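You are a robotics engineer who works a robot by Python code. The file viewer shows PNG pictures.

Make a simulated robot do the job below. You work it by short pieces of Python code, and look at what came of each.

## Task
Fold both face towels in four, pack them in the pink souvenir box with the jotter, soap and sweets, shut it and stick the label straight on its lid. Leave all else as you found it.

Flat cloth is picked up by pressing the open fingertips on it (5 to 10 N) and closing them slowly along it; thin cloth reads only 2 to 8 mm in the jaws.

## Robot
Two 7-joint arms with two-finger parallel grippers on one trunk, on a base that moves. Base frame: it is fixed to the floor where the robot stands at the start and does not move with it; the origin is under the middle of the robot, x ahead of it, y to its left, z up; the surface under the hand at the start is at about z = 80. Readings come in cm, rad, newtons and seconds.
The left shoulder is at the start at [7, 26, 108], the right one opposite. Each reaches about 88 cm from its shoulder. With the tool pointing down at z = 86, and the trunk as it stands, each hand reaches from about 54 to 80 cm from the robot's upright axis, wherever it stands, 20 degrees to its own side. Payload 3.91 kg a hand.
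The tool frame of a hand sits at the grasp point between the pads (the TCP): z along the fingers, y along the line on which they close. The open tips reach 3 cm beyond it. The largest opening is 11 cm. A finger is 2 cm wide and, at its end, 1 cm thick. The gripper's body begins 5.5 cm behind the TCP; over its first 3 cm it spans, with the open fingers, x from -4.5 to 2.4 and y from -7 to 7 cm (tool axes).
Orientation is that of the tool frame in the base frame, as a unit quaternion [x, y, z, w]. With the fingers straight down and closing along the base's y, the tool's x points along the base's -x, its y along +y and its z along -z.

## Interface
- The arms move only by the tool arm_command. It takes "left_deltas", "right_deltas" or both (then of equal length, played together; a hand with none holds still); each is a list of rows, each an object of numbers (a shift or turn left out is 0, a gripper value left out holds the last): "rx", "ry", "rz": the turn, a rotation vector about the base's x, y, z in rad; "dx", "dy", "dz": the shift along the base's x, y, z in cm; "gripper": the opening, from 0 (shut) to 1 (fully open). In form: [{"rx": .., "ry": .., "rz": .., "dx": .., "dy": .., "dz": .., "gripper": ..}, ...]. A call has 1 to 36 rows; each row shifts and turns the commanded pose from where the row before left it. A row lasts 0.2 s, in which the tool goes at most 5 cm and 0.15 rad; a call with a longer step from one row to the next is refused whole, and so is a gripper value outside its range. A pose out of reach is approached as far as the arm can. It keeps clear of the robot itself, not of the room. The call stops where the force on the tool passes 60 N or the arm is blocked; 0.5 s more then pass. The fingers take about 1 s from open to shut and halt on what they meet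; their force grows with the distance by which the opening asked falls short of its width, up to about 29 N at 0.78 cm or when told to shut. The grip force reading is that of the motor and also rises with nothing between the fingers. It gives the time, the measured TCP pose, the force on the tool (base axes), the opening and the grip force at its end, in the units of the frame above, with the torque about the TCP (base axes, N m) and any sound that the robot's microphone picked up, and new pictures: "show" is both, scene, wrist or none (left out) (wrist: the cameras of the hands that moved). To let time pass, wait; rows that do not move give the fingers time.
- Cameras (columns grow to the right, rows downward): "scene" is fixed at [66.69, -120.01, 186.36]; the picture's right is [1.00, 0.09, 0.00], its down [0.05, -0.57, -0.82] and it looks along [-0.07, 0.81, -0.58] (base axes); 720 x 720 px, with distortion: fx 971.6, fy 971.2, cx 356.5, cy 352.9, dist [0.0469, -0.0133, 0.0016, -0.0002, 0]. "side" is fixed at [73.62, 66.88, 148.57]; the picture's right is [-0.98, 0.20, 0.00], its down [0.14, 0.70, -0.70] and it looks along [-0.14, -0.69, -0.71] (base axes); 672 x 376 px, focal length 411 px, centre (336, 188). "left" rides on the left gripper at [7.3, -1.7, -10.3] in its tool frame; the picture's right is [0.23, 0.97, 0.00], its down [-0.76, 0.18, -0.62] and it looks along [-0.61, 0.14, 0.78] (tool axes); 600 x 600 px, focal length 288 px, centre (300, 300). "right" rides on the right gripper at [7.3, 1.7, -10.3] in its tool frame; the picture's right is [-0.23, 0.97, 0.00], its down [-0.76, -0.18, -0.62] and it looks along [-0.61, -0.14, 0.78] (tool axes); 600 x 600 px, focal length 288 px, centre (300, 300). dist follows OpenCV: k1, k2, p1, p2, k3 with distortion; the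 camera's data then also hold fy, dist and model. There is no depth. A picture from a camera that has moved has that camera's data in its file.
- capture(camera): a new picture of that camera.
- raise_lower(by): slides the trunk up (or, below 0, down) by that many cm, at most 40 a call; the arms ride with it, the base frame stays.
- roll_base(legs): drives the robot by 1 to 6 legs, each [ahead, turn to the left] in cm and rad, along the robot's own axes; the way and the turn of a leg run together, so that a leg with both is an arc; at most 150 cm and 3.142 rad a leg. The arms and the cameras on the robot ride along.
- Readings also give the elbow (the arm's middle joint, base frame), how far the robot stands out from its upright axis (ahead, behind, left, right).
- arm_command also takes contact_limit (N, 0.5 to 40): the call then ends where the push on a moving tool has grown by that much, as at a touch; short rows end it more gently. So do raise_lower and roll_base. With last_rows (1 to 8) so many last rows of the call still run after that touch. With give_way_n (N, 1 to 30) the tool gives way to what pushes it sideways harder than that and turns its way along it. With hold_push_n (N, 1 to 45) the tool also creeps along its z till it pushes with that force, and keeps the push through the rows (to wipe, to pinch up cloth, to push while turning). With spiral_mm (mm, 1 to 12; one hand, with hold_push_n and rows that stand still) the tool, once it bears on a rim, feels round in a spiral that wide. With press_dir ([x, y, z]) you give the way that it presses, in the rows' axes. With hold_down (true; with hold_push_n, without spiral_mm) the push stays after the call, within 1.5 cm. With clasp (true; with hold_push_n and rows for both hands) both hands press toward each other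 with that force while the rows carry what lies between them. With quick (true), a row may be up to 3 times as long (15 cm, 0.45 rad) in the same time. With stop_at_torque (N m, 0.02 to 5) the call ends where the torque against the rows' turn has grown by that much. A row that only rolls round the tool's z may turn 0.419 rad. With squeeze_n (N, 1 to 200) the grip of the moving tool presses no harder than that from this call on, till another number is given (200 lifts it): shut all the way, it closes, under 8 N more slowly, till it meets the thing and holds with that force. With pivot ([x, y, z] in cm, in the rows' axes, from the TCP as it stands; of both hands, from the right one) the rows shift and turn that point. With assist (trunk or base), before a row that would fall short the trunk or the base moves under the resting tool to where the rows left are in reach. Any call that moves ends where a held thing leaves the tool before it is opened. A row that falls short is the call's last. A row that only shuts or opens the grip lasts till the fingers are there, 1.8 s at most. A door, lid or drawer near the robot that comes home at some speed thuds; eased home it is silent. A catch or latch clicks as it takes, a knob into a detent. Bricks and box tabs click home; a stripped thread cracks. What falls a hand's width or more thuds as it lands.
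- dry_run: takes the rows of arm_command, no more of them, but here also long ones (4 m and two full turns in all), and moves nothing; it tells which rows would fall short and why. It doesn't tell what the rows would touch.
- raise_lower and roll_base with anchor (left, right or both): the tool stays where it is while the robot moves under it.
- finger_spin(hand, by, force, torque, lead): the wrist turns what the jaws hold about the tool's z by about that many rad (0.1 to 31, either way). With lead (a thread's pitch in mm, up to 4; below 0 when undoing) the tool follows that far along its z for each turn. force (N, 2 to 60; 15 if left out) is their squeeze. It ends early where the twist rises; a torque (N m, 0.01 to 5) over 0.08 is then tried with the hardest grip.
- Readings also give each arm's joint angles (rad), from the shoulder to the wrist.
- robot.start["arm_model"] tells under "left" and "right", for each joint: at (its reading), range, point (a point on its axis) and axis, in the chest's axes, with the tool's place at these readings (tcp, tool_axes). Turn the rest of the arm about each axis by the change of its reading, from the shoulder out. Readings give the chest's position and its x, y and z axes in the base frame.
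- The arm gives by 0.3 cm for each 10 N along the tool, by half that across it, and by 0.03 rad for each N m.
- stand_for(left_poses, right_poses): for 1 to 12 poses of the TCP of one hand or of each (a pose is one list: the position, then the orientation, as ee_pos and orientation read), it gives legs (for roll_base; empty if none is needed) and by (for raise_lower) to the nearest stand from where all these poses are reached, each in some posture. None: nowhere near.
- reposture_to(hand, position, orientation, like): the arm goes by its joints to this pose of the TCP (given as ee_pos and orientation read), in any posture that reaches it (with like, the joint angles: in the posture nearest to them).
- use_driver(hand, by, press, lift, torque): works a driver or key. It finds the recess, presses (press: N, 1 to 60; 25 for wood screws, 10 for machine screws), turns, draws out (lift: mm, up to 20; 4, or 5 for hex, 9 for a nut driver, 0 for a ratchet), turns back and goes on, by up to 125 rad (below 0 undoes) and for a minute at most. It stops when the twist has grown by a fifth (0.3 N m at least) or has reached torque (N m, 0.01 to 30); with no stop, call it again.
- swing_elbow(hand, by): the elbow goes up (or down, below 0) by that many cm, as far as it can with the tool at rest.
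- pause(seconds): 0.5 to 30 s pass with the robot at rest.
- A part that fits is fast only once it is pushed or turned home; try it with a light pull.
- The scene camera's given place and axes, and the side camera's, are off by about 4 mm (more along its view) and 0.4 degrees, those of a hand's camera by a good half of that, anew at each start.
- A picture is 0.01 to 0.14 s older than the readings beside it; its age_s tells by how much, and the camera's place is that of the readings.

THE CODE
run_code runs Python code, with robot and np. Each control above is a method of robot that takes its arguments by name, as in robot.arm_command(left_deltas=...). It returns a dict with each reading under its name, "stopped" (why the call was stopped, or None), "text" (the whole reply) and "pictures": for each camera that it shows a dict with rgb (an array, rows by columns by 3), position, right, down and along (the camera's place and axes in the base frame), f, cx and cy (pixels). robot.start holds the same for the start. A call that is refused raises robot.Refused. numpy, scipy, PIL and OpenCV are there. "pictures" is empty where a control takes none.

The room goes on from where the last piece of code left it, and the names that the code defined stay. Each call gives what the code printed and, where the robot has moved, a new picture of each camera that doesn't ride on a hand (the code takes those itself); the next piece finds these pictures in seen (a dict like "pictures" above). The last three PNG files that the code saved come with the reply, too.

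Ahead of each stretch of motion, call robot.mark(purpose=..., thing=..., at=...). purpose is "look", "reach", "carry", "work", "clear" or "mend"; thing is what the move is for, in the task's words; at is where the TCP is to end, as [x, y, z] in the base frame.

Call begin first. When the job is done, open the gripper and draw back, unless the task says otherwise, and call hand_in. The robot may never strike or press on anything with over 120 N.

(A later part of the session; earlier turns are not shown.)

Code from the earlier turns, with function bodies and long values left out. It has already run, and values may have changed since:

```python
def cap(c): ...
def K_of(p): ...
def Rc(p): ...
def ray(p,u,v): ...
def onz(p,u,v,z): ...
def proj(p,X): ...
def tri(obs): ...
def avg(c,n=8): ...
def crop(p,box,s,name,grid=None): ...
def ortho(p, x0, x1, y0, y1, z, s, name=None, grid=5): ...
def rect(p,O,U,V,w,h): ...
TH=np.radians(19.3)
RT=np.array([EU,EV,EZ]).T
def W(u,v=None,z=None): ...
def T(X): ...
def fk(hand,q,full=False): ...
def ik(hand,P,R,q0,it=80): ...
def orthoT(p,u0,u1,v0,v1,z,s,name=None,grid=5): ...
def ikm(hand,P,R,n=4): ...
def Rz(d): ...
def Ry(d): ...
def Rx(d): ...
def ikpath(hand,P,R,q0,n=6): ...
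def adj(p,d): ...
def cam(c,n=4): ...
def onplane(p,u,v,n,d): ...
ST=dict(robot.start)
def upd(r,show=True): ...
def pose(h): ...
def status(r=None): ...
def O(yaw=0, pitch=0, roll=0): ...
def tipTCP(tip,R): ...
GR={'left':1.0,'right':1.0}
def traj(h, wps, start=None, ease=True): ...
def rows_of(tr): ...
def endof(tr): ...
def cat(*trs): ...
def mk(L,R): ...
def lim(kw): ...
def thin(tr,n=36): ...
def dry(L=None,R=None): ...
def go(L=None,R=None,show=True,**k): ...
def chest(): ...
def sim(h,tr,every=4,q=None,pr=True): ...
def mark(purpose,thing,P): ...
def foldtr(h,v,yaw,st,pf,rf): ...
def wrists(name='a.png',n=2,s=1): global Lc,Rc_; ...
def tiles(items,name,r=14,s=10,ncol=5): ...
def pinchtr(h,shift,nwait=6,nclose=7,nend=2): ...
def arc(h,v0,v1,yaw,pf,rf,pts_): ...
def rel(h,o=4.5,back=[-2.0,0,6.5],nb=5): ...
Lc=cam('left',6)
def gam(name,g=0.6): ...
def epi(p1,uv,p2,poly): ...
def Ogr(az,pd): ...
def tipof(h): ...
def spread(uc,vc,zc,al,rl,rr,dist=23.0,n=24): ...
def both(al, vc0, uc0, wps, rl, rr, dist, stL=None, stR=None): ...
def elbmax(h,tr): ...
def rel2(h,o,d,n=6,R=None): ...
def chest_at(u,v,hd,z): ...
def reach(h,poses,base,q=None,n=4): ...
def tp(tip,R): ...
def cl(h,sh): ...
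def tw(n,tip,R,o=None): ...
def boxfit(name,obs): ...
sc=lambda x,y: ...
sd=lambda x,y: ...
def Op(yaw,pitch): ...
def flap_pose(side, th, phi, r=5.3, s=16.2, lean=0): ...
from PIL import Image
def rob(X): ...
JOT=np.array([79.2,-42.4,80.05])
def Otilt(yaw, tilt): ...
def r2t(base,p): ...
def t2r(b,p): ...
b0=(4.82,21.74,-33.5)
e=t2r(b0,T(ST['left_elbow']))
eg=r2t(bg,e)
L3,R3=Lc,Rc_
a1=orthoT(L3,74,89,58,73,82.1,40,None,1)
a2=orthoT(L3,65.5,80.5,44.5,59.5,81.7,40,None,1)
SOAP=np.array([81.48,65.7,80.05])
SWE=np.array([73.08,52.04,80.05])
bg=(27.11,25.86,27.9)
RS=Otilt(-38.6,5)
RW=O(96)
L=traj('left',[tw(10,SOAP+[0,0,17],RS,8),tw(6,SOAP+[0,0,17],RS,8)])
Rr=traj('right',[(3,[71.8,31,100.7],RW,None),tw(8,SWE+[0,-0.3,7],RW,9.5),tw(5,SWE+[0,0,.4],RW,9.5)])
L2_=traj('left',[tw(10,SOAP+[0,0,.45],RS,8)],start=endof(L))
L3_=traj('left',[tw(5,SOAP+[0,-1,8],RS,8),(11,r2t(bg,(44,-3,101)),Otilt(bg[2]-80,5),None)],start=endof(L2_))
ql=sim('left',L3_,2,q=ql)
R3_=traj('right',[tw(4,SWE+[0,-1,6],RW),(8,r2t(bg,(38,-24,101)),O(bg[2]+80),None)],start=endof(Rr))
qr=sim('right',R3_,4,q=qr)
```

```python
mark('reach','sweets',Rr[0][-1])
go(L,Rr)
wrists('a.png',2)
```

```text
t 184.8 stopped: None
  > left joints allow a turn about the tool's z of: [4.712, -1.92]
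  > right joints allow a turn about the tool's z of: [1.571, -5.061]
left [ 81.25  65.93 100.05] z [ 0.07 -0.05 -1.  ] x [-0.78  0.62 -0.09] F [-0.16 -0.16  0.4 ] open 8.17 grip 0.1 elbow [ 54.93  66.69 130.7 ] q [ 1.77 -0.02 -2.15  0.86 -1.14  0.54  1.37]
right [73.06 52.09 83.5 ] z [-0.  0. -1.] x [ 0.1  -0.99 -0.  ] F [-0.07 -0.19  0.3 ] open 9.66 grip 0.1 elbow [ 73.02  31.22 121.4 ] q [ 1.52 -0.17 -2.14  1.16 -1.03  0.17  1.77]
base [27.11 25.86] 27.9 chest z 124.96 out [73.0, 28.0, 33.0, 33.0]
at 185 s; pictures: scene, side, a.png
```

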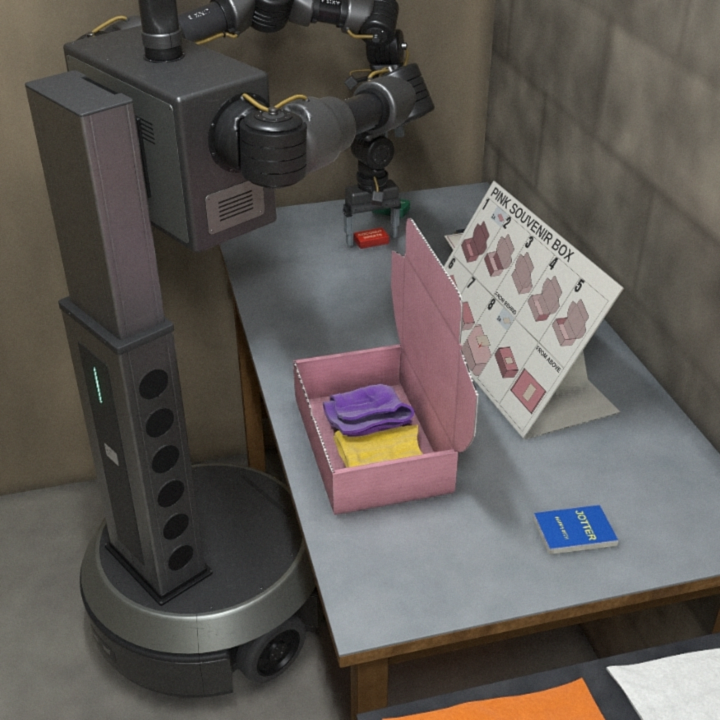

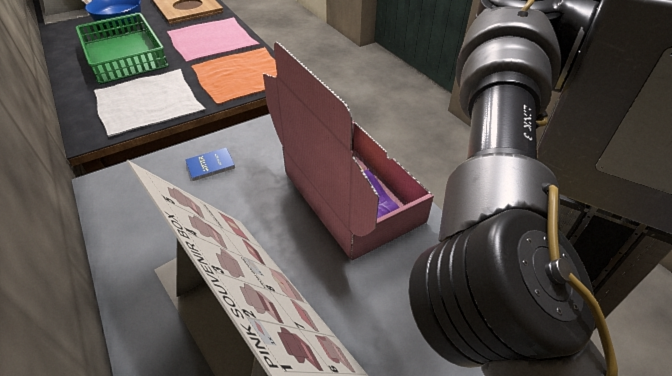

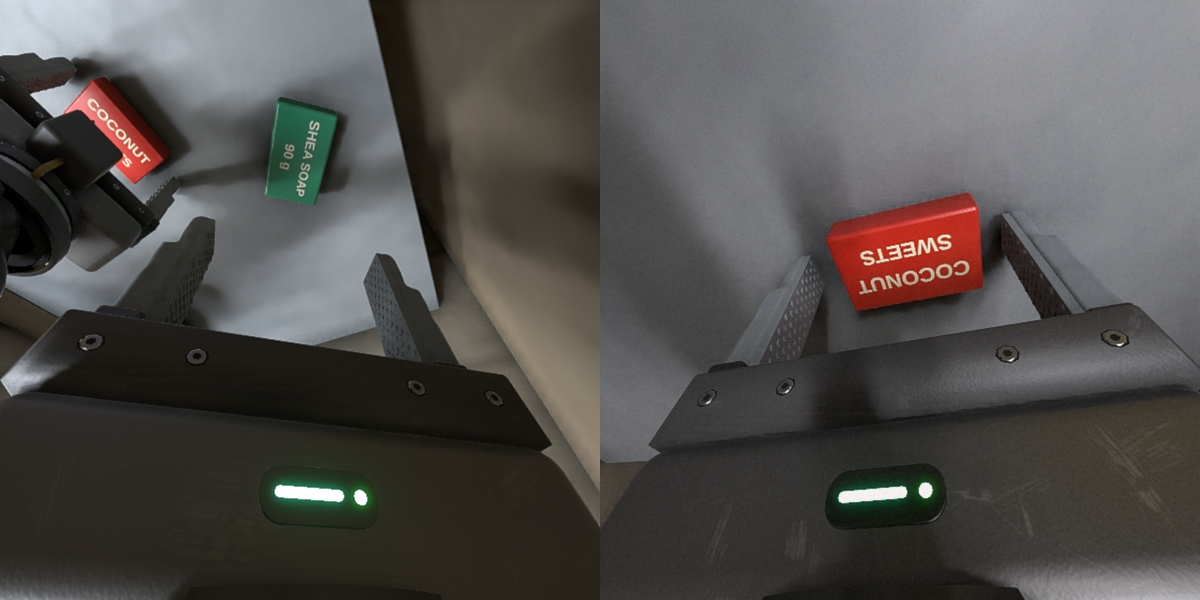

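```python
mark('reach','sweets',pose('right')[0])
r=robot.arm_command(right_deltas=[{'gripper':0.0}],squeeze_n=6);GR['right']=0;upd(r)
if 6.2<ST['right_opening']<7.3:
    Rr=traj('right',[tw(4,SWE+[0,-1.5,5.5],RW),(9,r2t(bg,(38,-24,100)),O(bg[2]+80),None),(2,None,None,None)])
    L=traj('left',[tw(5,SOAP+[0,0,16.5],RS),tw(10,SOAP+[0,0,.45],RS)])
    print(lim(mk(L,Rr)))
    mark('reach','soap',L[0][-1])
    go(L,Rr)
    wrists('a.png',2)
```

```text
t 187.2 stopped: None
  > right joints allow a turn about the tool's z of: [1.571, -5.061]
left [ 81.24  65.92 100.05] z [ 0.07 -0.05 -1.  ] x [-0.78  0.62 -0.09] F [-0.16 -0.16  0.2 ] open 8.17 grip 0.2 elbow [ 54.93  66.69 130.7 ] q [ 1.77 -0.02 -2.15  0.86 -1.14  0.54  1.36]
right [73.14 52.13 83.48] z [-0. -0. -1.] x [ 0.1  -0.99  0.  ] F [0.03 0.09 0.8 ] open 6.9 grip 7.2 elbow [ 73.02  31.22 121.4 ] q [ 1.52 -0.17 -2.14  1.15 -1.03  0.18  1.77]
base [27.11 25.86] 27.9 chest z 124.96 out [73.0, 28.0, 33.0, 33.0]
{'left_deltas': (15, np.float64(2.34), np.float64(0.001)), 'right_deltas': (15, np.float64(4.78), np.float64(0.028))}
t 190.7 stopped: None
  > left joints allow a turn about the tool's z of: [4.538, -1.745]
  > right joints allow a turn about the tool's z of: [1.047, -4.887]
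left [81.31 65.83 83.49] z [ 0.07 -0.06 -1.  ] x [-0.78  0.62 -0.09] F [-0.5   0.07  0.  ] open 8.17 grip 0.1 elbow [ 56.2   62.75 118.11] q [ 1.44 -0.13 -2.35  0.54 -0.9   0.57  1.35]
right [ 71.85  22.38 100.01] z [ 0.  0. -1.] x [ 0.31 -0.95 -0.  ] F [-0.03  0.22 -0.4 ] open 6.9 grip 7.3 elbow [ 81.1    2.86 135.8 ] q [ 1.96  0.62 -2.06  2.39 -1.17  0.02  1.87]
base [27.11 25.86] 27.9 chest z 125.04 out [73.0, 28.0, 32.0, 54.0]
at 191 s; pictures: scene, side, a.png
```

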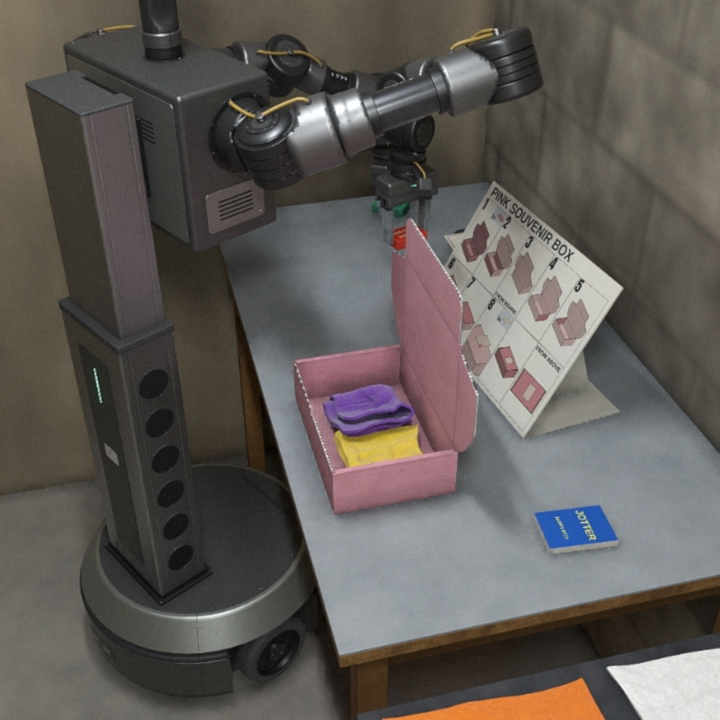

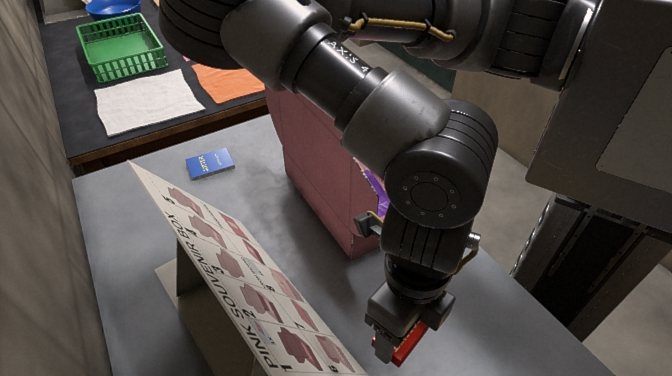

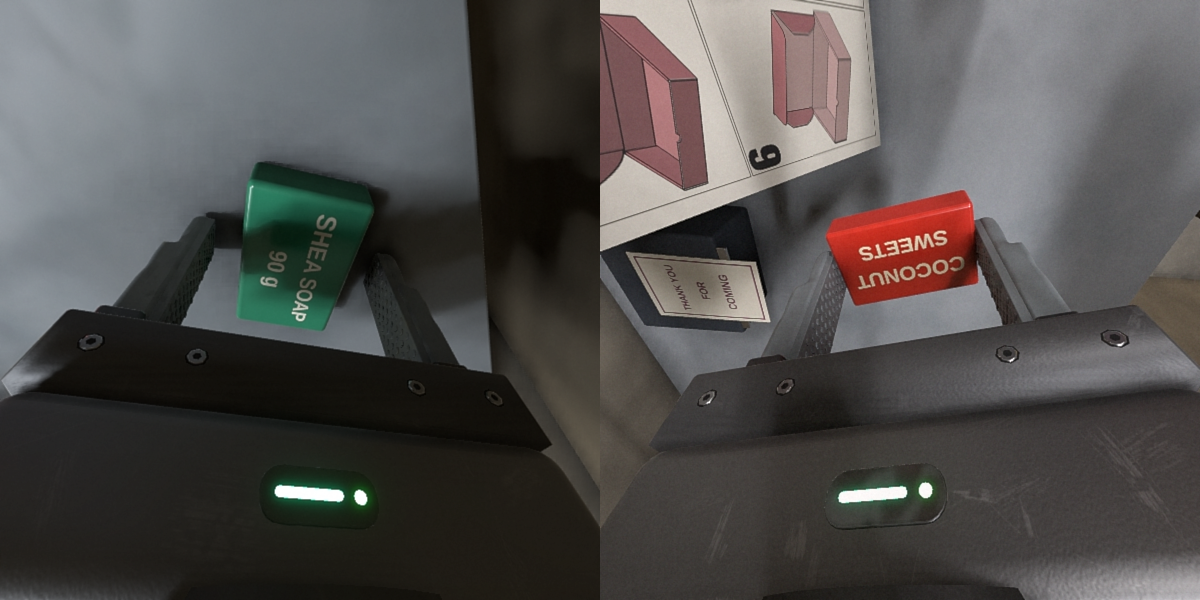

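```python
R4=Rc_
mark('reach','soap',pose('left')[0])
r=robot.arm_command(left_deltas=[{'gripper':0.0}],squeeze_n=8);GR['left']=0;upd(r)
if 4.4<ST['left_opening']<5.4:
    L=traj('left',[tw(4,SOAP+[0,-1.5,6],RS),(10,r2t(bg,(44,-3,100)),Otilt(bg[2]-85,5),None)])
    print(lim(mk(L,None)),elbmax('left',L)[:,0].max())
    mark('carry','soap',L[0][-1])
    go(L)
for u0 in (-4,-2,0,2,4):
    base=(u0,-15.2,0,125.06);s=f'{u0} '
    for pt in (15,20,25):
        RJ=Rz(-4.5)@O(180,pt)
        o=reach('right',[tp([54,-42,93],O(135,pt)),tp(JOT+[0,0,8],RJ),tp(JOT+[0,0,.4],RJ)],base);s+=f'J{pt}:{o[-1][0]:.3f} '
    for th in (90,100,110,120):
        o=reach('left',[flap_pose('left',t,0) for t in np.linspace(0,th,4)],base);s+=f'th{th}:{o[-1][0]:.3f}/{o[-1][2][6]:.2f} '
    for ph in (15,25,35):
        o=reach('left',[flap_pose('left',t,0) for t in np.linspace(0,92,4)]+[flap_pose('left',92,ph)],base);s+=f'ph{ph}:{o[-1][0]:.3f}/{o[-1][2][6]:.2f} '
    print(s)
```

```text
t 193.2 stopped: None
  > left joints allow a turn about the tool's z of: [4.538, -1.745]
left [81.33 65.81 83.47] z [ 0.07 -0.06 -1.  ] x [-0.78  0.62 -0.09] F [-0.54 -0.34  0.6 ] open 5.18 grip 8.1 elbow [ 56.17  62.66 118.  ] q [ 1.44 -0.14 -2.35  0.53 -0.9   0.58  1.35]
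right [ 71.85  22.38 100.  ] z [ 0.  0. -1.] x [ 0.31 -0.95 -0.  ] F [-0.06  0.13 -0.4 ] open 6.9 grip 6.8 elbow [ 81.1    2.86 135.8 ] q [ 1.96  0.62 -2.06  2.39 -1.17  0.02  1.87]
base [27.11 25.86] 27.9 chest z 125.04 out [73.0, 28.0, 32.0, 54.0]
{'left_deltas': (14, np.float64(3.84), np.float64(0.04))} 68.26717682768403
t 196.4 stopped: None
  > left joints allow a turn about the tool's z of: [5.061, -1.047]
left [ 67.39  43.81 100.05] z [ 0.05 -0.07 -1.  ] x [-0.54  0.84 -0.09] F [-0.25 -0.12 -0.8 ] open 5.17 grip 7.6 elbow [ 54.91  65.43 133.6 ] q [ 1.82 -0.03 -1.86  1.77 -1.15  0.15  1.9 ]
right [71.86 22.39 99.99] z [ 0.  0. -1.] x [ 0.31 -0.95 -0.  ] F [ 0.03  0.09 -0.3 ] open 6.9 grip 6.9 elbow [ 81.1    2.86 135.8 ] q [ 1.95  0.62 -2.07  2.39 -1.17  0.02  1.87]
base [27.11 25.86] 27.9 chest z 125.11 out [50.0, 28.0, 32.0, 54.0]
-4 J15:0.238 J20:0.183 J25:0.114 th90:0.000/2.50 th100:0.000/2.67 th110:0.000/2.84 th120:0.009/2.97 ph15:0.000/2.93 ph25:0.060/2.97 ph35:0.121/2.97 
-2 J15:0.184 J20:0.112 J25:0.055 th90:0.000/2.59 th100:0.000/2.77 th110:0.000/2.94 th120:0.060/2.97 ph15:0.006/2.97 ph25:0.103/2.97 ph35:0.161/2.97 
0 J15:0.115 J20:0.046 J25:0.000 th90:0.000/2.68 th100:0.000/2.86 th110:0.031/2.97 th120:0.110/2.97 ph15:0.050/2.97 ph25:0.145/2.97 ph35:0.199/2.97 
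2 J15:0.046 J20:0.001 J25:0.000 th90:0.000/2.77 th100:0.000/2.95 th110:0.079/2.97 th120:0.159/2.97 ph15:0.094/2.97 ph25:0.186/2.97 ph35:0.237/2.97 
4 J15:0.000 J20:0.000 J25:0.000 th90:0.000/2.86 th100:0.032/2.97 th110:0.126/2.97 th120:0.208/2.97 ph15:0.137/2.97 ph25:0.227/2.97 ph35:0.273/2.97
at 196 s; pictures: scene, side
```

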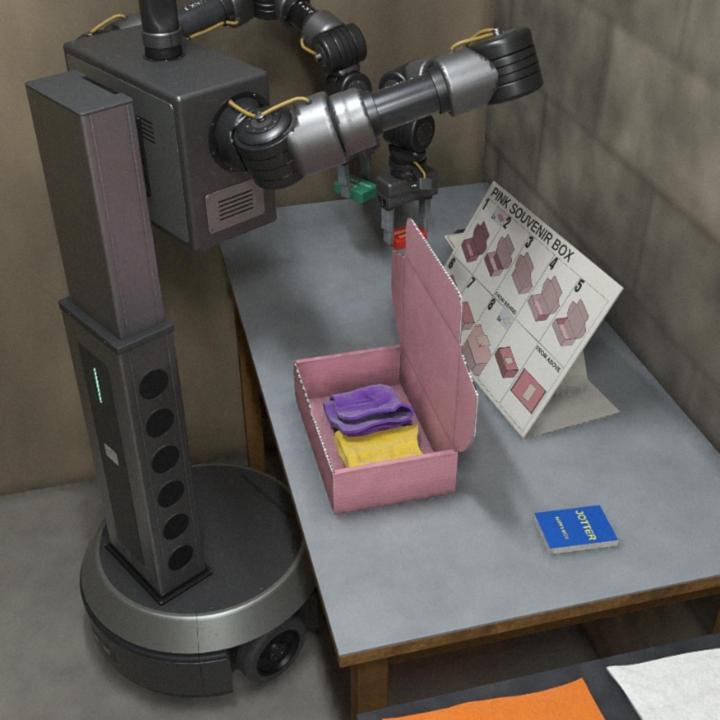

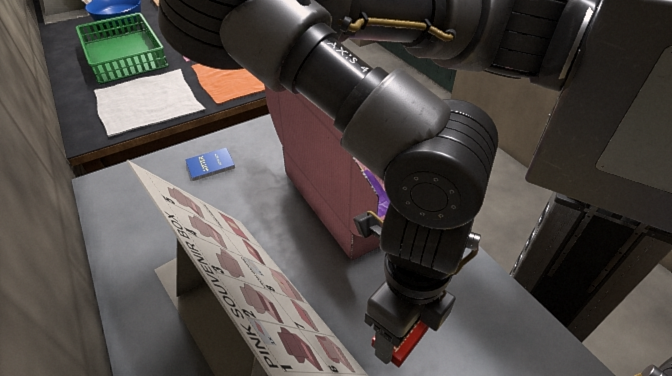

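```python
def basenow():
    x,y,a=ST['robot x, y, heading'];p=T([x,y,0]);return (p[0],p[1],np.degrees(a-TH))
def roll_path(b,legs,n=12):
    out=[];u,v,h=b
    for d,t in legs:
        for i in range(n*4):
            h2=h+np.degrees(t)/(n*8);u+=d/(n*4)*np.cos(np.radians(h2));v+=d/(n*4)*np.sin(np.radians(h2));h+=np.degrees(t)/(n*4)
            if i%4==3: out.append((u,v,h))
    return out
def handpts(P,R,o=5):
    pts=[[x,y,z] for x in(-2.4,2.4) for y in(-7,7) for z in(-5.5,-8.5)]+[[-4.5,y,z] for y in(-3,3) for z in(-5.5,-12)]+[[9.9,y,z] for y in(-3.7,3.7) for z in(-10,-13)]+[[x,y,3] for x in(-1,1) for y in(-o/2-1,o/2+1)]
    return P+np.array(pts)@R.T
def lid_dist(X):
    X=np.atleast_2d(X);d=[]
    for (v0,v1,z1) in [(-36.1,5.7,105.7),(-28.5,-1.9,114.9)]:
        d.append(np.linalg.norm(X-np.clip(X,[64.25,v0,80],[64.65,v1,z1]),axis=1))
    return np.min(d)
b=basenow();tgt=np.array([5,-15.2]);d=np.array(b[:2])-tgt
ha=np.arctan2(d[1],d[0])-np.radians(b[2]);legs=[[-float(np.linalg.norm(d)*ha/np.sin(ha)),float(2*ha)],[0,-float(np.radians(b[2])+2*ha)]];print(legs)
pts=[t2r(b,p) for h in('left','right') for p in handpts(*pose(h),7)];el=t2r(b,T(ST['left_elbow']))
res=[(round(lid_dist([r2t(c,p) for p in pts]),1),round(r2t(c,el)[1],1)) for c in roll_path(b,legs)];print(np.array(res).T, roll_path(b,legs)[-1])
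if min(r[0] for r in res)>4 and max(r[1] for r in res)<68:
    mark('carry','soap and sweets',r2t((5,-15.2,0),(44,-3,100)))
    upd(robot.roll_base(legs=legs))
    wrists('a.png',3)
```

```text
[[-49.464275220371675, 1.181370620004181], [0, -1.6675220743692751]]
[[10.3 11.4 13.  14.9 17.  19.2 21.5 23.9 26.2 28.6 30.9 33.2 27.2 21.9 15.9 11.6  8.4  7.   6.7  7.   7.5  8.9  8.1  8.2]
 [65.9 65.6 64.5 62.7 60.2 57.  53.2 48.7 43.7 38.1 32.  25.5 28.8 31.1 32.6 33.2 32.8 31.5 29.3 26.2 22.3 17.8 12.5  6.8]] (np.float64(4.999441906305401), np.float64(-15.201036414546582), np.float64(2.2026824808563106e-13))
t 204.1 stopped: None
  > cut short: leg 1
left [ 49.5  -18.34 100.03] z [ 0.01 -0.09 -1.  ] x [-0.09  0.99 -0.09] F [-0.44  0.26 -0.8 ] open 5.17 grip 7.3 elbow [ 48.39   6.58 133.5 ] q [ 1.82 -0.03 -1.85  1.77 -1.15  0.15  1.9 ]
right [ 43.6  -39.4  100.05] z [ 0.01  0.   -1.  ] x [-0.17 -0.99 -0.  ] F [-0.22 -0.03 -0.6 ] open 6.9 grip 6.9 elbow [ 42.82 -61.08 135.79] q [ 1.95  0.62 -2.06  2.39 -1.17  0.02  1.87]
base [  4.67 -15.49] 0.6 chest z 125.11 out [50.0, 28.0, 32.0, 54.0]
at 204 s; pictures: scene, side, a.png
```

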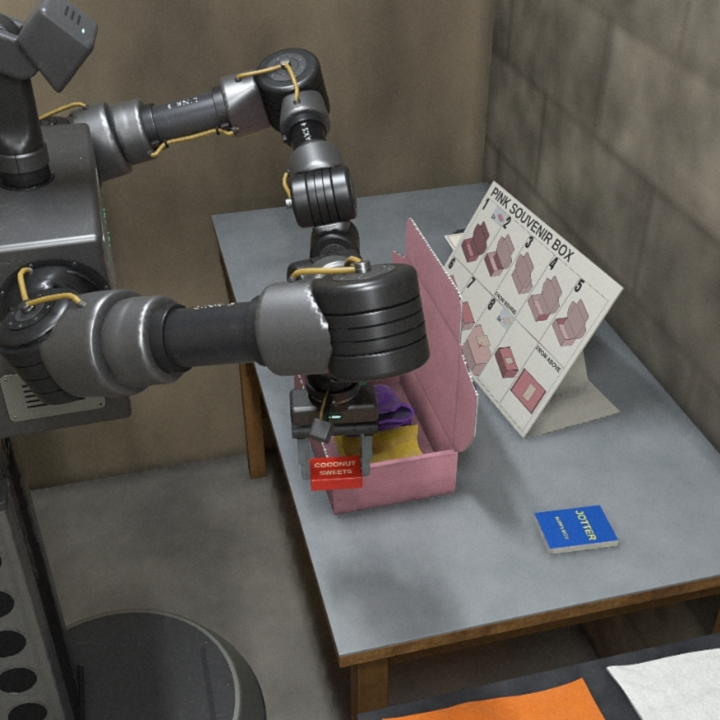

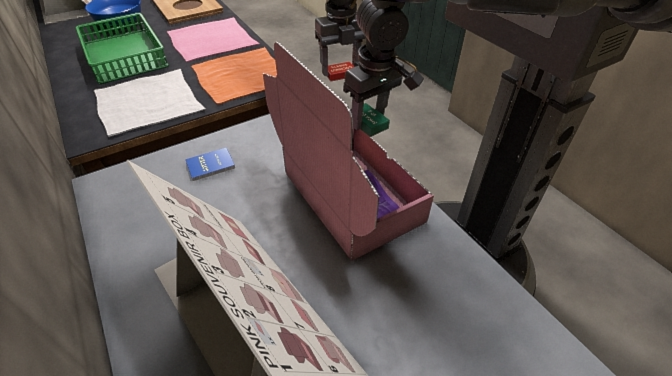

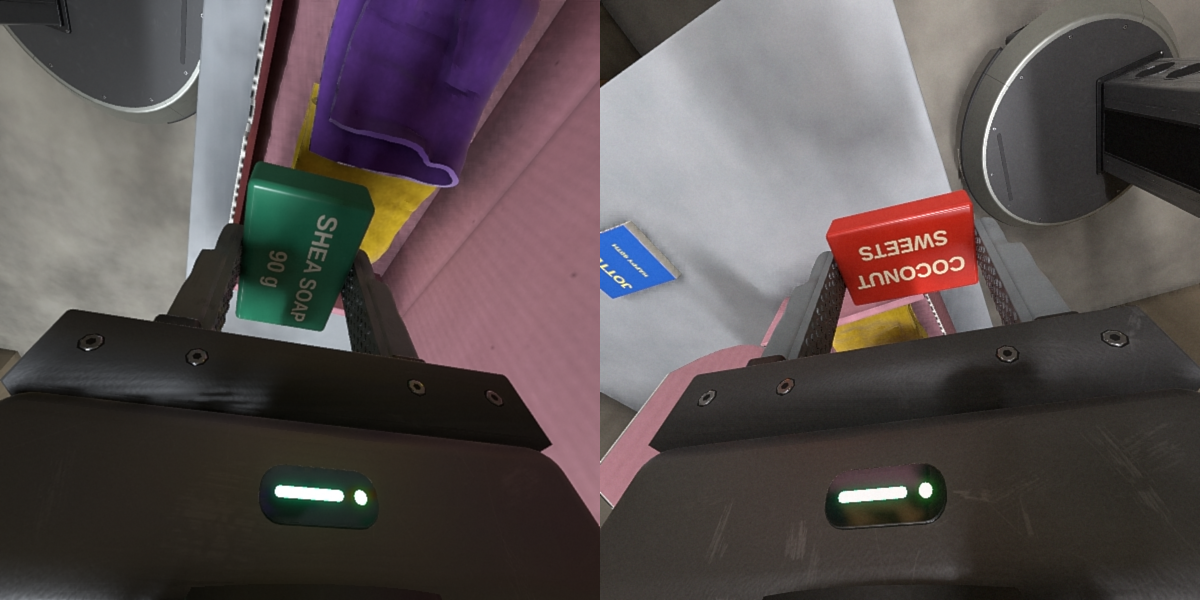

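```python
RS2=Otilt(-90,5)
L=traj('left',[tw(6,[54.6,-9.3,91.5],RS2),tw(4,[55.3,-8.6,86.0],RS2)])
mark('carry','soap',[55.3,-8.6,85.6])
print(lim(mk(L,None)));go(L)
L=traj('left',[tw(8,[55.3,-8.6,82.0],RS2)],ease=False)
go(L,contact_limit=3)
wrists('a.png',2)
```

```text
{'left_deltas': (10, np.float64(2.76), np.float64(0.019))}
t 206.5 stopped: None
  > left joints allow a turn about the tool's z of: [4.712, -1.571]
left [55.32 -8.33 88.97] z [ 0.   -0.09 -1.  ] x [-0.    1.   -0.09] F [-0.44  0.26 -0.7 ] open 5.17 grip 7.9 elbow [ 49.36  14.18 126.  ] q [ 1.63  0.16 -2.05  1.64 -1.02  0.04  1.47]
right [ 43.6  -39.39 100.04] z [ 0.01  0.   -1.  ] x [-0.17 -0.99 -0.  ] F [-0.19  0.07 -0.6 ] open 6.9 grip 6.6 elbow [ 42.82 -61.08 135.79] q [ 1.95  0.62 -2.06  2.39 -1.17  0.02  1.87]
base [  4.67 -15.49] 0.6 chest z 125.06 out [56.0, 28.0, 36.0, 54.0]
t 208.7 stopped: stopped in row 8 (left hand): the force on the tool changed by as much as was asked; the commanded pose now lies on the row's line, as far along as the tool got
  > left joints allow a turn about the tool's z of: [4.538, -1.745]
  > stopped in row 8 (left hand): the force on the tool changed by as much as was asked; the commanded pose now lies on the row's line, as far along as the tool got
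left [55.32 -8.35 85.77] z [ 0.   -0.09 -1.  ] x [-0.    1.   -0.09] F [-0.46  1.11  0.9 ] open 5.17 grip 8.0 elbow [ 49.32  13.77 123.5 ] q [ 1.57  0.15 -2.07  1.59 -0.99  0.    1.43]
right [ 43.59 -39.39 100.03] z [ 0.01  0.   -1.  ] x [-0.17 -0.99 -0.  ] F [-0.19  0.07 -0.5 ] open 6.9 grip 6.5 elbow [ 42.82 -61.08 135.79] q [ 1.95  0.62 -2.06  2.39 -1.17  0.02  1.87]
base [  4.67 -15.49] 0.6 chest z 125.05 out [56.0, 28.0, 36.0, 54.0]
at 209 s; pictures: scene, side, a.png
```

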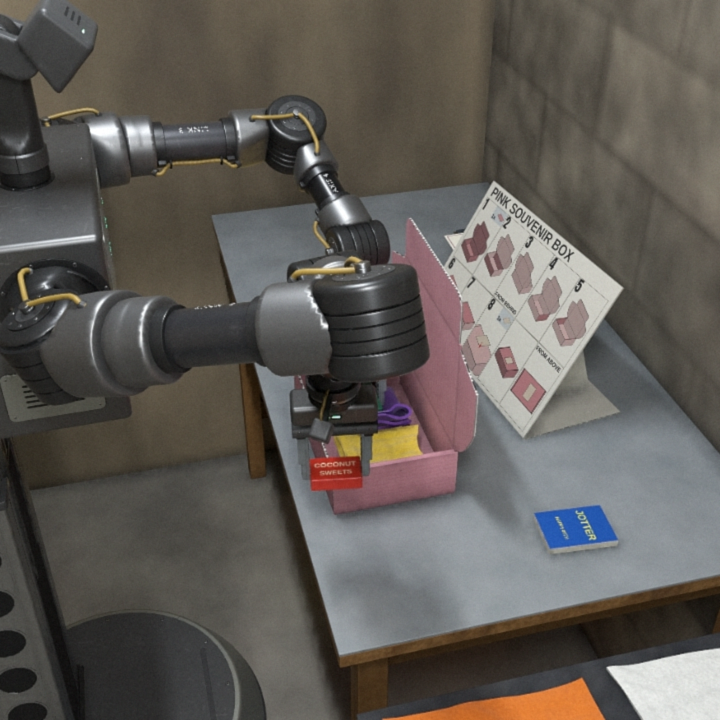

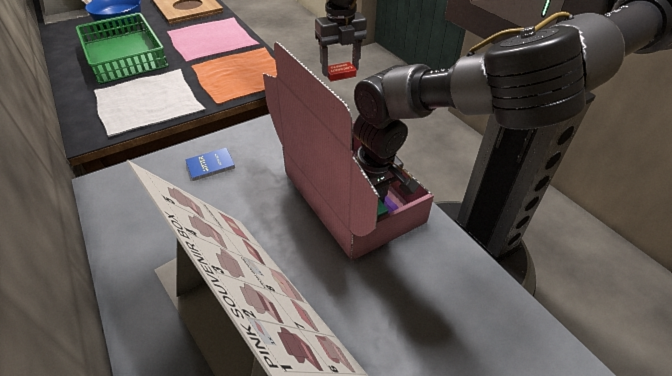

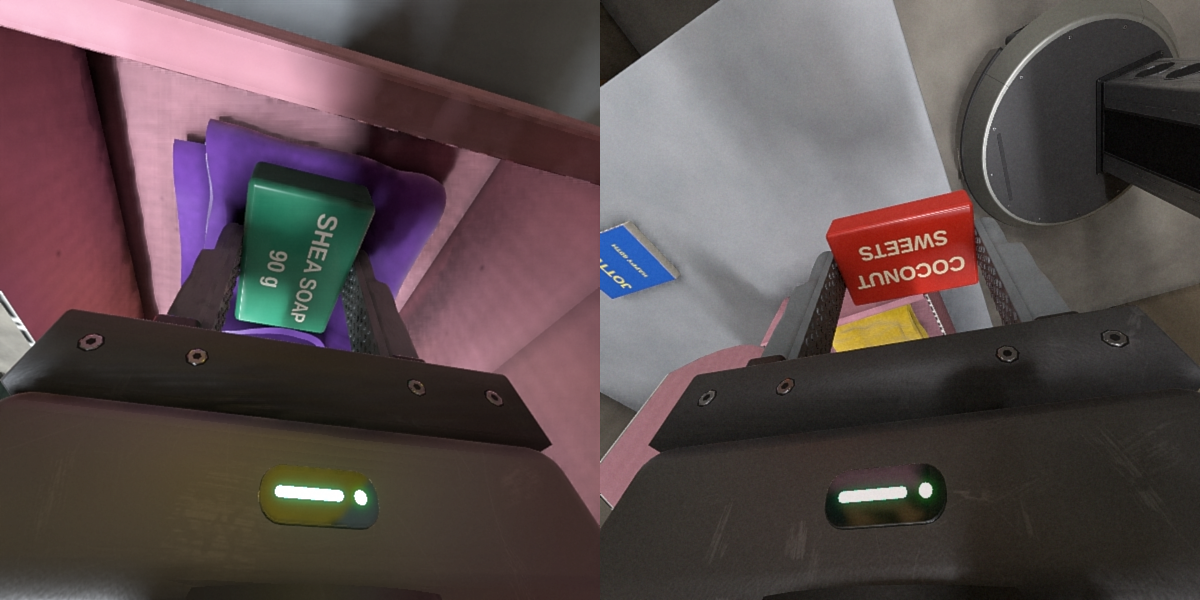

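```python
P0,R0_=pose('left')
mark('clear','soap',P0)
r=robot.arm_command(left_deltas=[{'gripper':7.3/11}]);GR['left']=7.3/11;upd(r,False);print(ST['left_opening'])
L=traj('left',[(4,P0+[0,0.6,8],RS2,7.3),(6,[55.8,2.2,106],O(-90),6),(6,[64.3,3.6,111.5],O(-90),4),(1,None,None,None)])
Rr=traj('right',[(4,[44,-38.5,100],None,None),tw(9,[54.8,-16.3,91.5],O(90)),tw(4,[55.3,-15.6,87],O(90))])
print(lim(mk(L,Rr)),[round(lid_dist(handpts(L[0][i],L[1][i],L[2][i])),1) for i in range(len(L[0]))],np.linalg.norm((L[0]-Rr[0])[:,:2],axis=1).min())
dry(L,Rr)
mark('carry','sweets',[55.3,-15.6,86.5])
go(L,Rr)
Rr=traj('right',[tw(8,[55.3,-15.6,83.0],O(90))],ease=False)
go(None,Rr,contact_limit=2.5)
wrists('a.png',2)
```

```text
7.27
{'left_deltas': (17, np.float64(3.19), np.float64(0.018)), 'right_deltas': (17, np.float64(3.97), np.float64(0.023))} [np.float64(1.9), np.float64(1.9), np.float64(1.9), np.float64(1.9), np.float64(1.9), np.float64(1.9), np.float64(1.9), np.float64(1.8), np.float64(1.7), np.float64(1.8), np.float64(2.2), np.float64(2.2), np.float64(2.4), np.float64(1.2), np.float64(1.6), np.float64(2.9), np.float64(3.5), np.float64(3.5)] 20.230902446700146
{'left_deltas': (17, np.float64(3.19), np.float64(0.018)), 'right_deltas': (17, np.float64(3.97), np.float64(0.023))}
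every row is in reach
t 213.2 stopped: None
  > left joints allow a turn about the tool's z of: [4.189, -1.92]
  > right joints allow a turn about the tool's z of: [1.571, -4.712]
left [ 64.29   3.7  111.48] z [-0.    0.01 -1.  ] x [0.   1.   0.01] F [-0.37  0.45  0.4 ] open 3.97 grip 0.1 elbow [ 44.96  18.27 141.4 ] q [ 2.07  0.27 -2.1   1.4  -1.28  0.53  1.07]
right [ 55.32 -15.61  89.96] z [ 0.  0. -1.] x [ 0. -1.  0.] F [ 0.    0.32 -0.2 ] open 6.9 grip 7.6 elbow [ 49.58 -36.01 127.2 ] q [ 1.67 -0.07 -2.07  1.48 -1.07  0.14  1.57]
base [  4.67 -15.49] 0.6 chest z 125.0 out [65.0, 28.0, 42.0, 32.0]
t 215.2 stopped: stopped in row 7 (right hand): the force on the tool changed by as much as was asked; the commanded pose now lies on the row's line, as far along as the tool got
  > right joints allow a turn about the tool's z of: [1.571, -4.712]
  > stopped in row 7 (right hand): the force on the tool changed by as much as was asked; the commanded pose now lies on the row's line, as far along as the tool got
left [ 64.28   3.69 111.45] z [-0.    0.01 -1.  ] x [0.   1.   0.01] F [-0.47  0.17  0.1 ] open 3.97 grip 0.0 elbow [ 44.96  18.27 141.4 ] q [ 2.07  0.27 -2.1   1.4  -1.28  0.53  1.07]
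right [ 55.27 -15.57  87.42] z [ 0. -0. -1.] x [-0. -1.  0.] F [0.76 0.05 1.2 ] open 6.9 grip 6.8 elbow [ 49.56 -35.47 125.5 ] q [ 1.62 -0.08 -2.11  1.45 -1.04  0.12  1.55]
base [  4.67 -15.49] 0.6 chest z 125.1 out [65.0, 28.0, 42.0, 32.0]
at 215 s; pictures: scene, side, a.png
```

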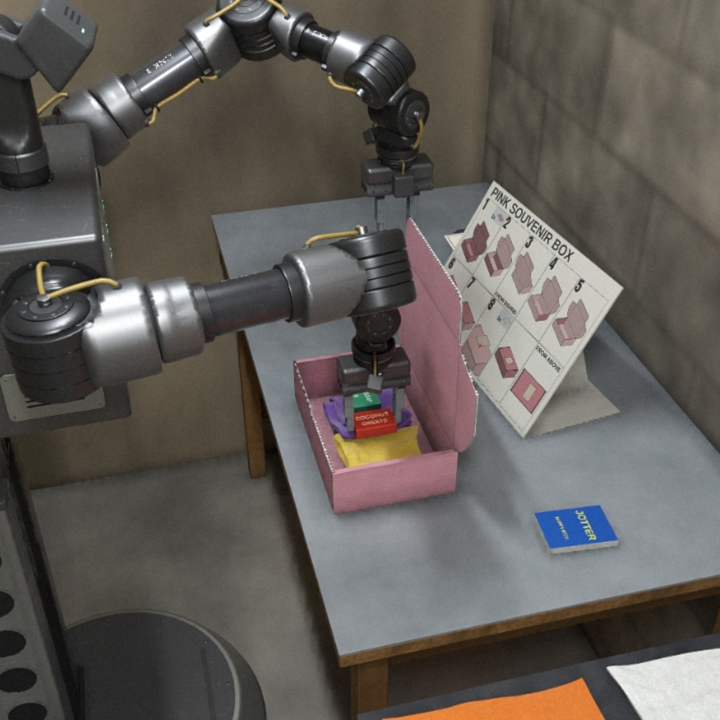

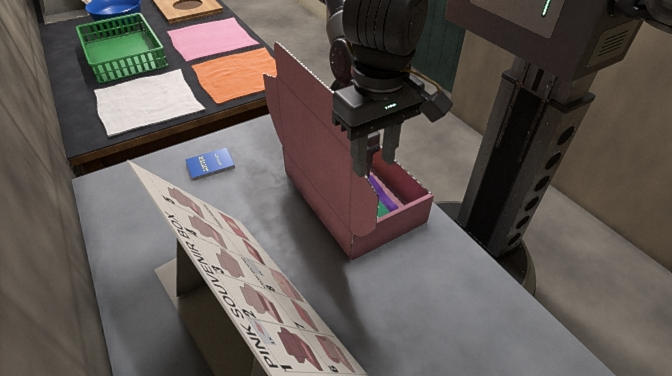

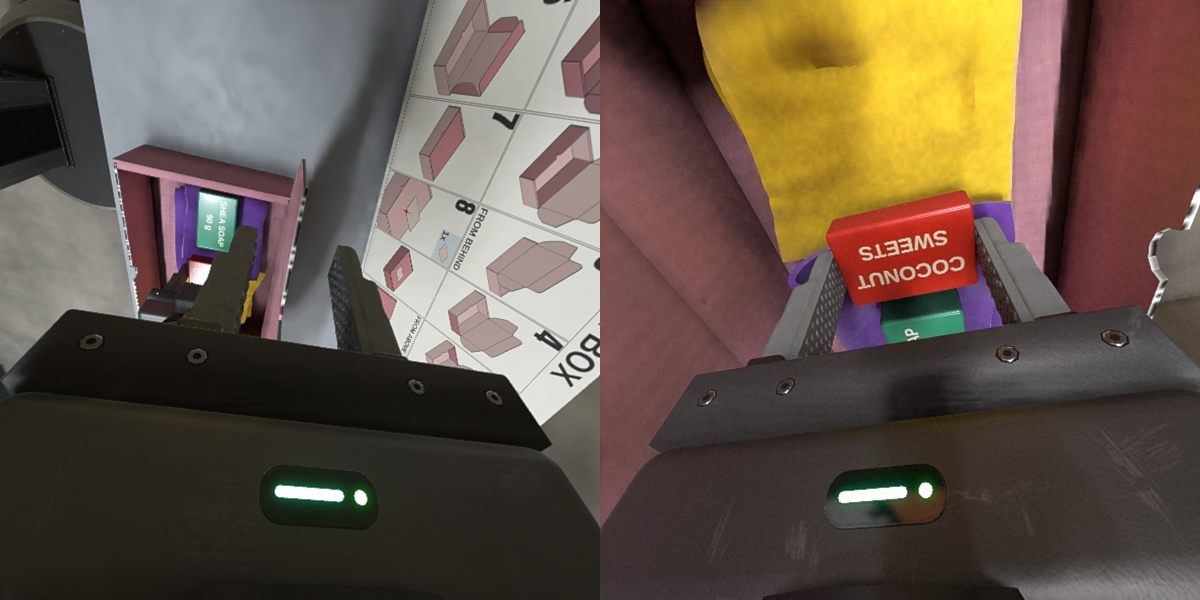

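```python
def armpts(h,tr,q=None,base=None):
    c,A=chest() if base is None else chest_at(*base);q=np.array(ST[h+'_joint angles']) if q is None else q;out=[]
    for i in range(len(tr[0])):
        q,e=ik(h,A.T@(W(tr[0][i])-c),A.T@RT@tr[1][i],q,30);pw=T(fk(h,q,True)[2]@A.T+c)
        seg=np.vstack([np.linspace(pw[3],pw[4],8),np.linspace(pw[4],pw[6],5)])
        out.append((seg,e,q.copy()))
    return out
def clear(h,tr):
    ap=armpts(h,tr)
    print(' hand',np.array([lid_dist(handpts(tr[0][i],tr[1][i],tr[2][i])) for i in range(len(tr[0]))]).round(1))
    print(' arm',np.array([lid_dist(a[0]) for a in ap]).round(1),'e',max(a[1] for a in ap))
P0,_=pose('right');RJ=Rz(-4.5)@O(180,15)
Rr=traj('right',[(4,P0+[0,-1.2,6.5],O(90),9.2),(8,[54.5,-42,96],O(122,5),None),(4,[64.5,-47.5,95],O(150,10),None),tw(7,JOT+[-1,-0.3,5.5],RJ,10)],start=(*pose('right'),9.2))
print(lim(mk(None,Rr)));clear('right',Rr);dry(None,Rr)
```

```text
{'right_deltas': (23, np.float64(4.18), np.float64(0.131))}
 hand [2.  2.  2.  2.  2.  2.  2.  2.1 2.2 2.4 2.6 3.7 5.2 5.5 4.5 4.  4.1 4.  4.4 5.2 5.2 5.7 6.2 6.3]
 arm [ 9.   9.   9.   9.   9.   9.1  9.3  9.6  9.9 10.7 11.1 11.9 13.  13.2 12.6 12.1 11.9 11.2 10.5  9.9  9.5  9.   8.8  8.7] e 0.0007015666803236099
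{'right_deltas': (23, np.float64(4.18), np.float64(0.131))}
every row is in reach
at 215 s; pictures: scene, side
```

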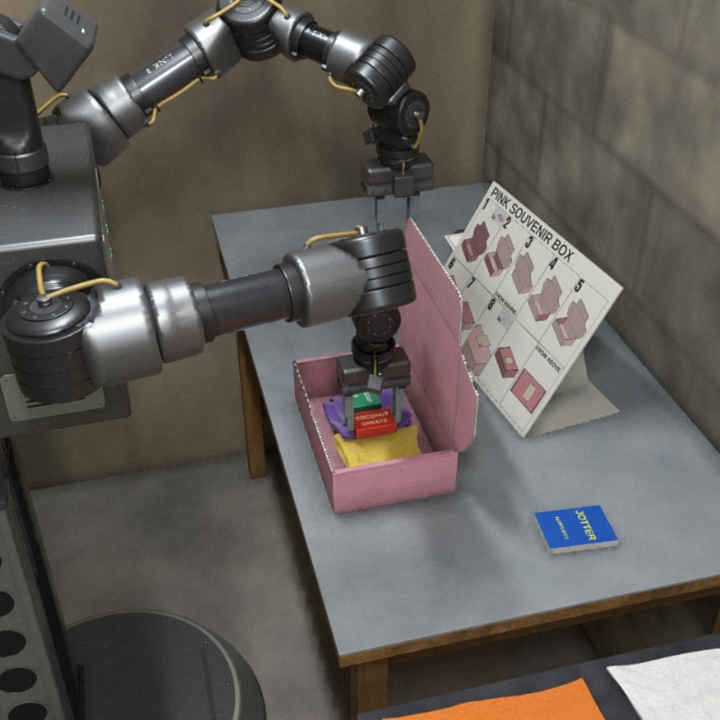

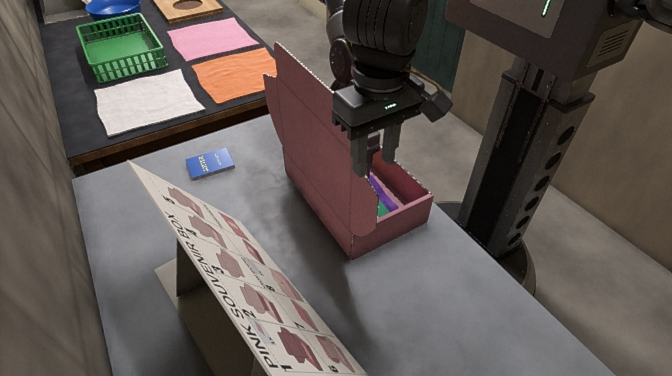

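```python
mark('clear','sweets',P0)
r=robot.arm_command(right_deltas=[{'gripper':9.2/11}]);GR['right']=9.2/11;upd(r,False);print(ST['right_opening'])
mark('reach','jotter',Rr[0][-1])
go(None,Rr)
wrists('a.png',3)
orthoT(Rc_,70,89,-51,-34,81.2,40,'b.png',1)
S3=cam('scene',3);crop(S3,(280,300,500,520),4,'c.png')
```

```text
9.2
t 220.8 stopped: None
  > right joints allow a turn about the tool's z of: [6.283, -2.443]
left [ 64.28   3.64 111.48] z [-0.    0.01 -1.  ] x [0.   1.   0.01] F [-0.03 -0.09  0.1 ] open 3.97 grip 0.0 elbow [ 44.96  18.27 141.4 ] q [ 2.07  0.27 -2.1   1.4  -1.28  0.53  1.07]
right [ 77.45 -42.73  88.45] z [ 0.26 -0.02 -0.97] x [ 0.96 -0.08  0.26] F [ 0.13  0.06 -0.4 ] open 10.1 grip 0.0 elbow [ 49.4  -48.34 123.2 ] q [ 1.57  0.26 -2.23  0.85 -0.86  0.23 -0.71]
base [  4.67 -15.49] 0.6 chest z 125.07 out [79.0, 28.0, 42.0, 42.0]
at 221 s; pictures: scene, side, a.png, b.png, c.png
```

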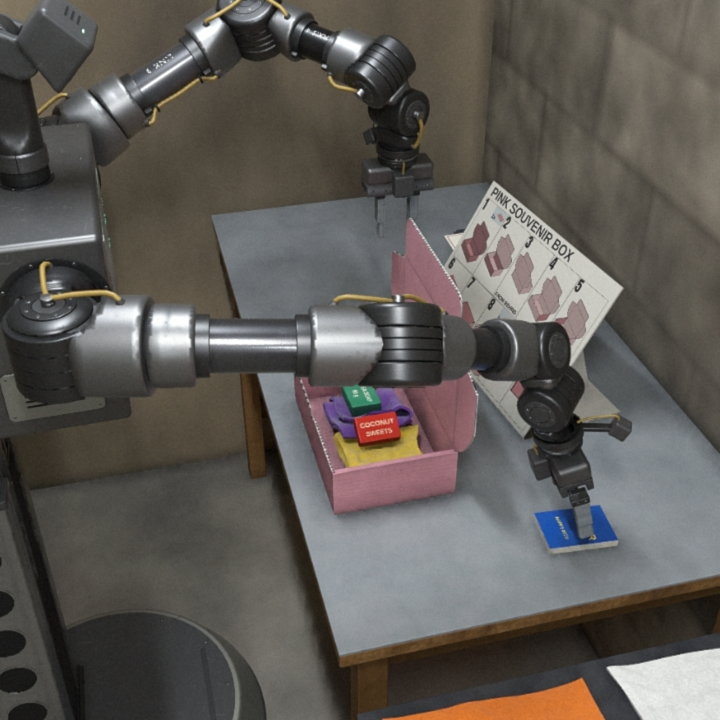

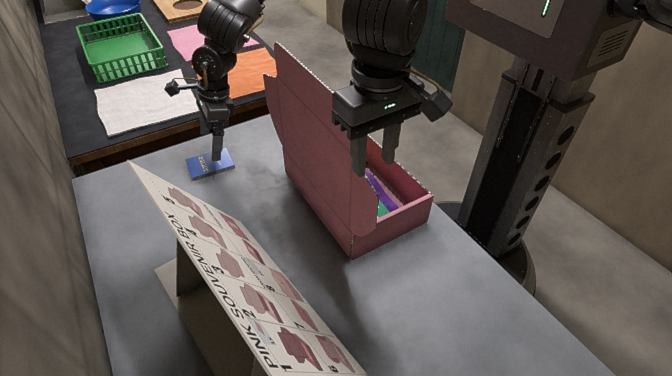

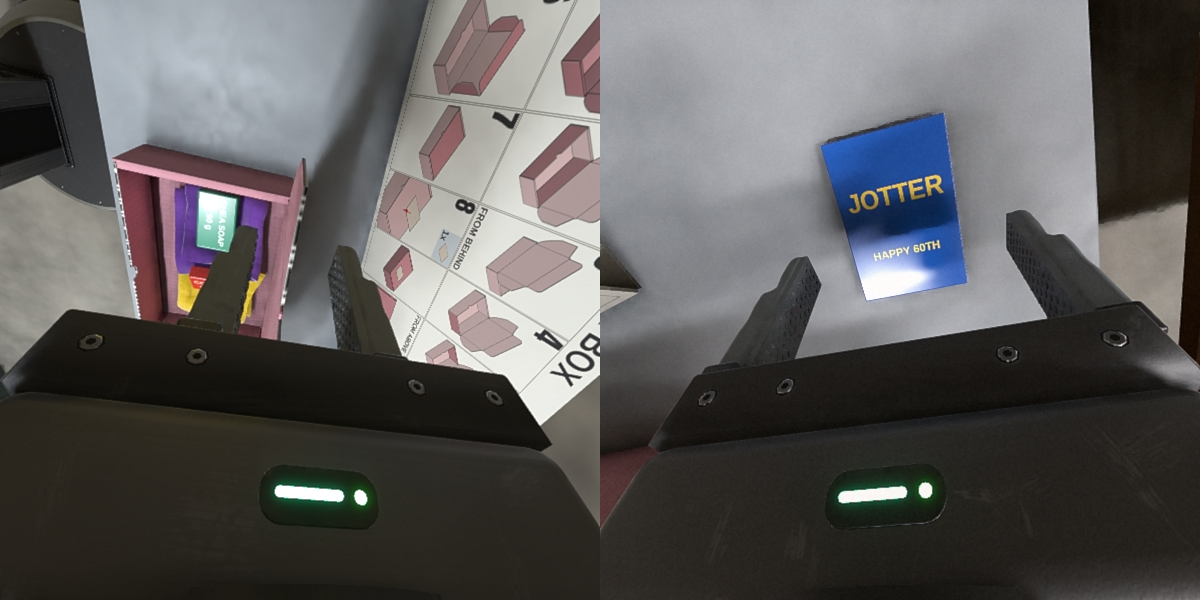

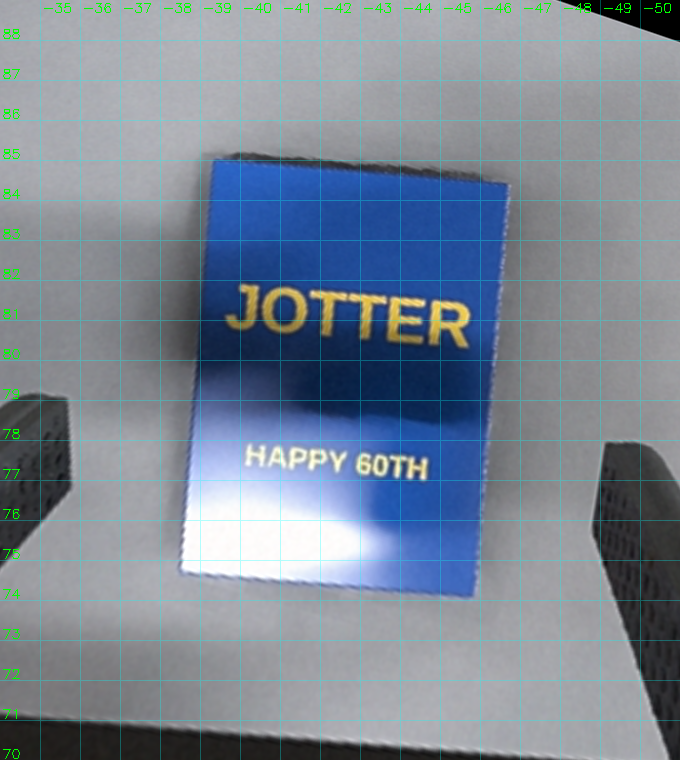

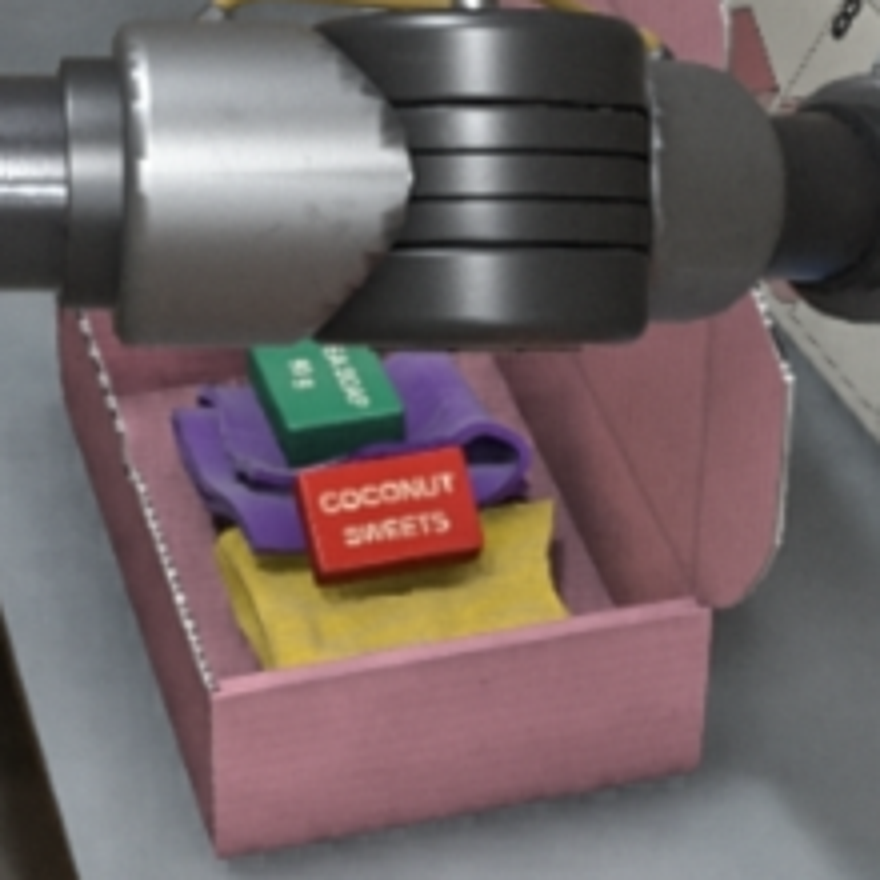

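```python
crop(Lc,(160,170,290,330),6,'a.png',10)
crop(S3,(335,380,425,460),10,'b.png',10)
```

```text
at 221 s; pictures: a.png, b.png
```

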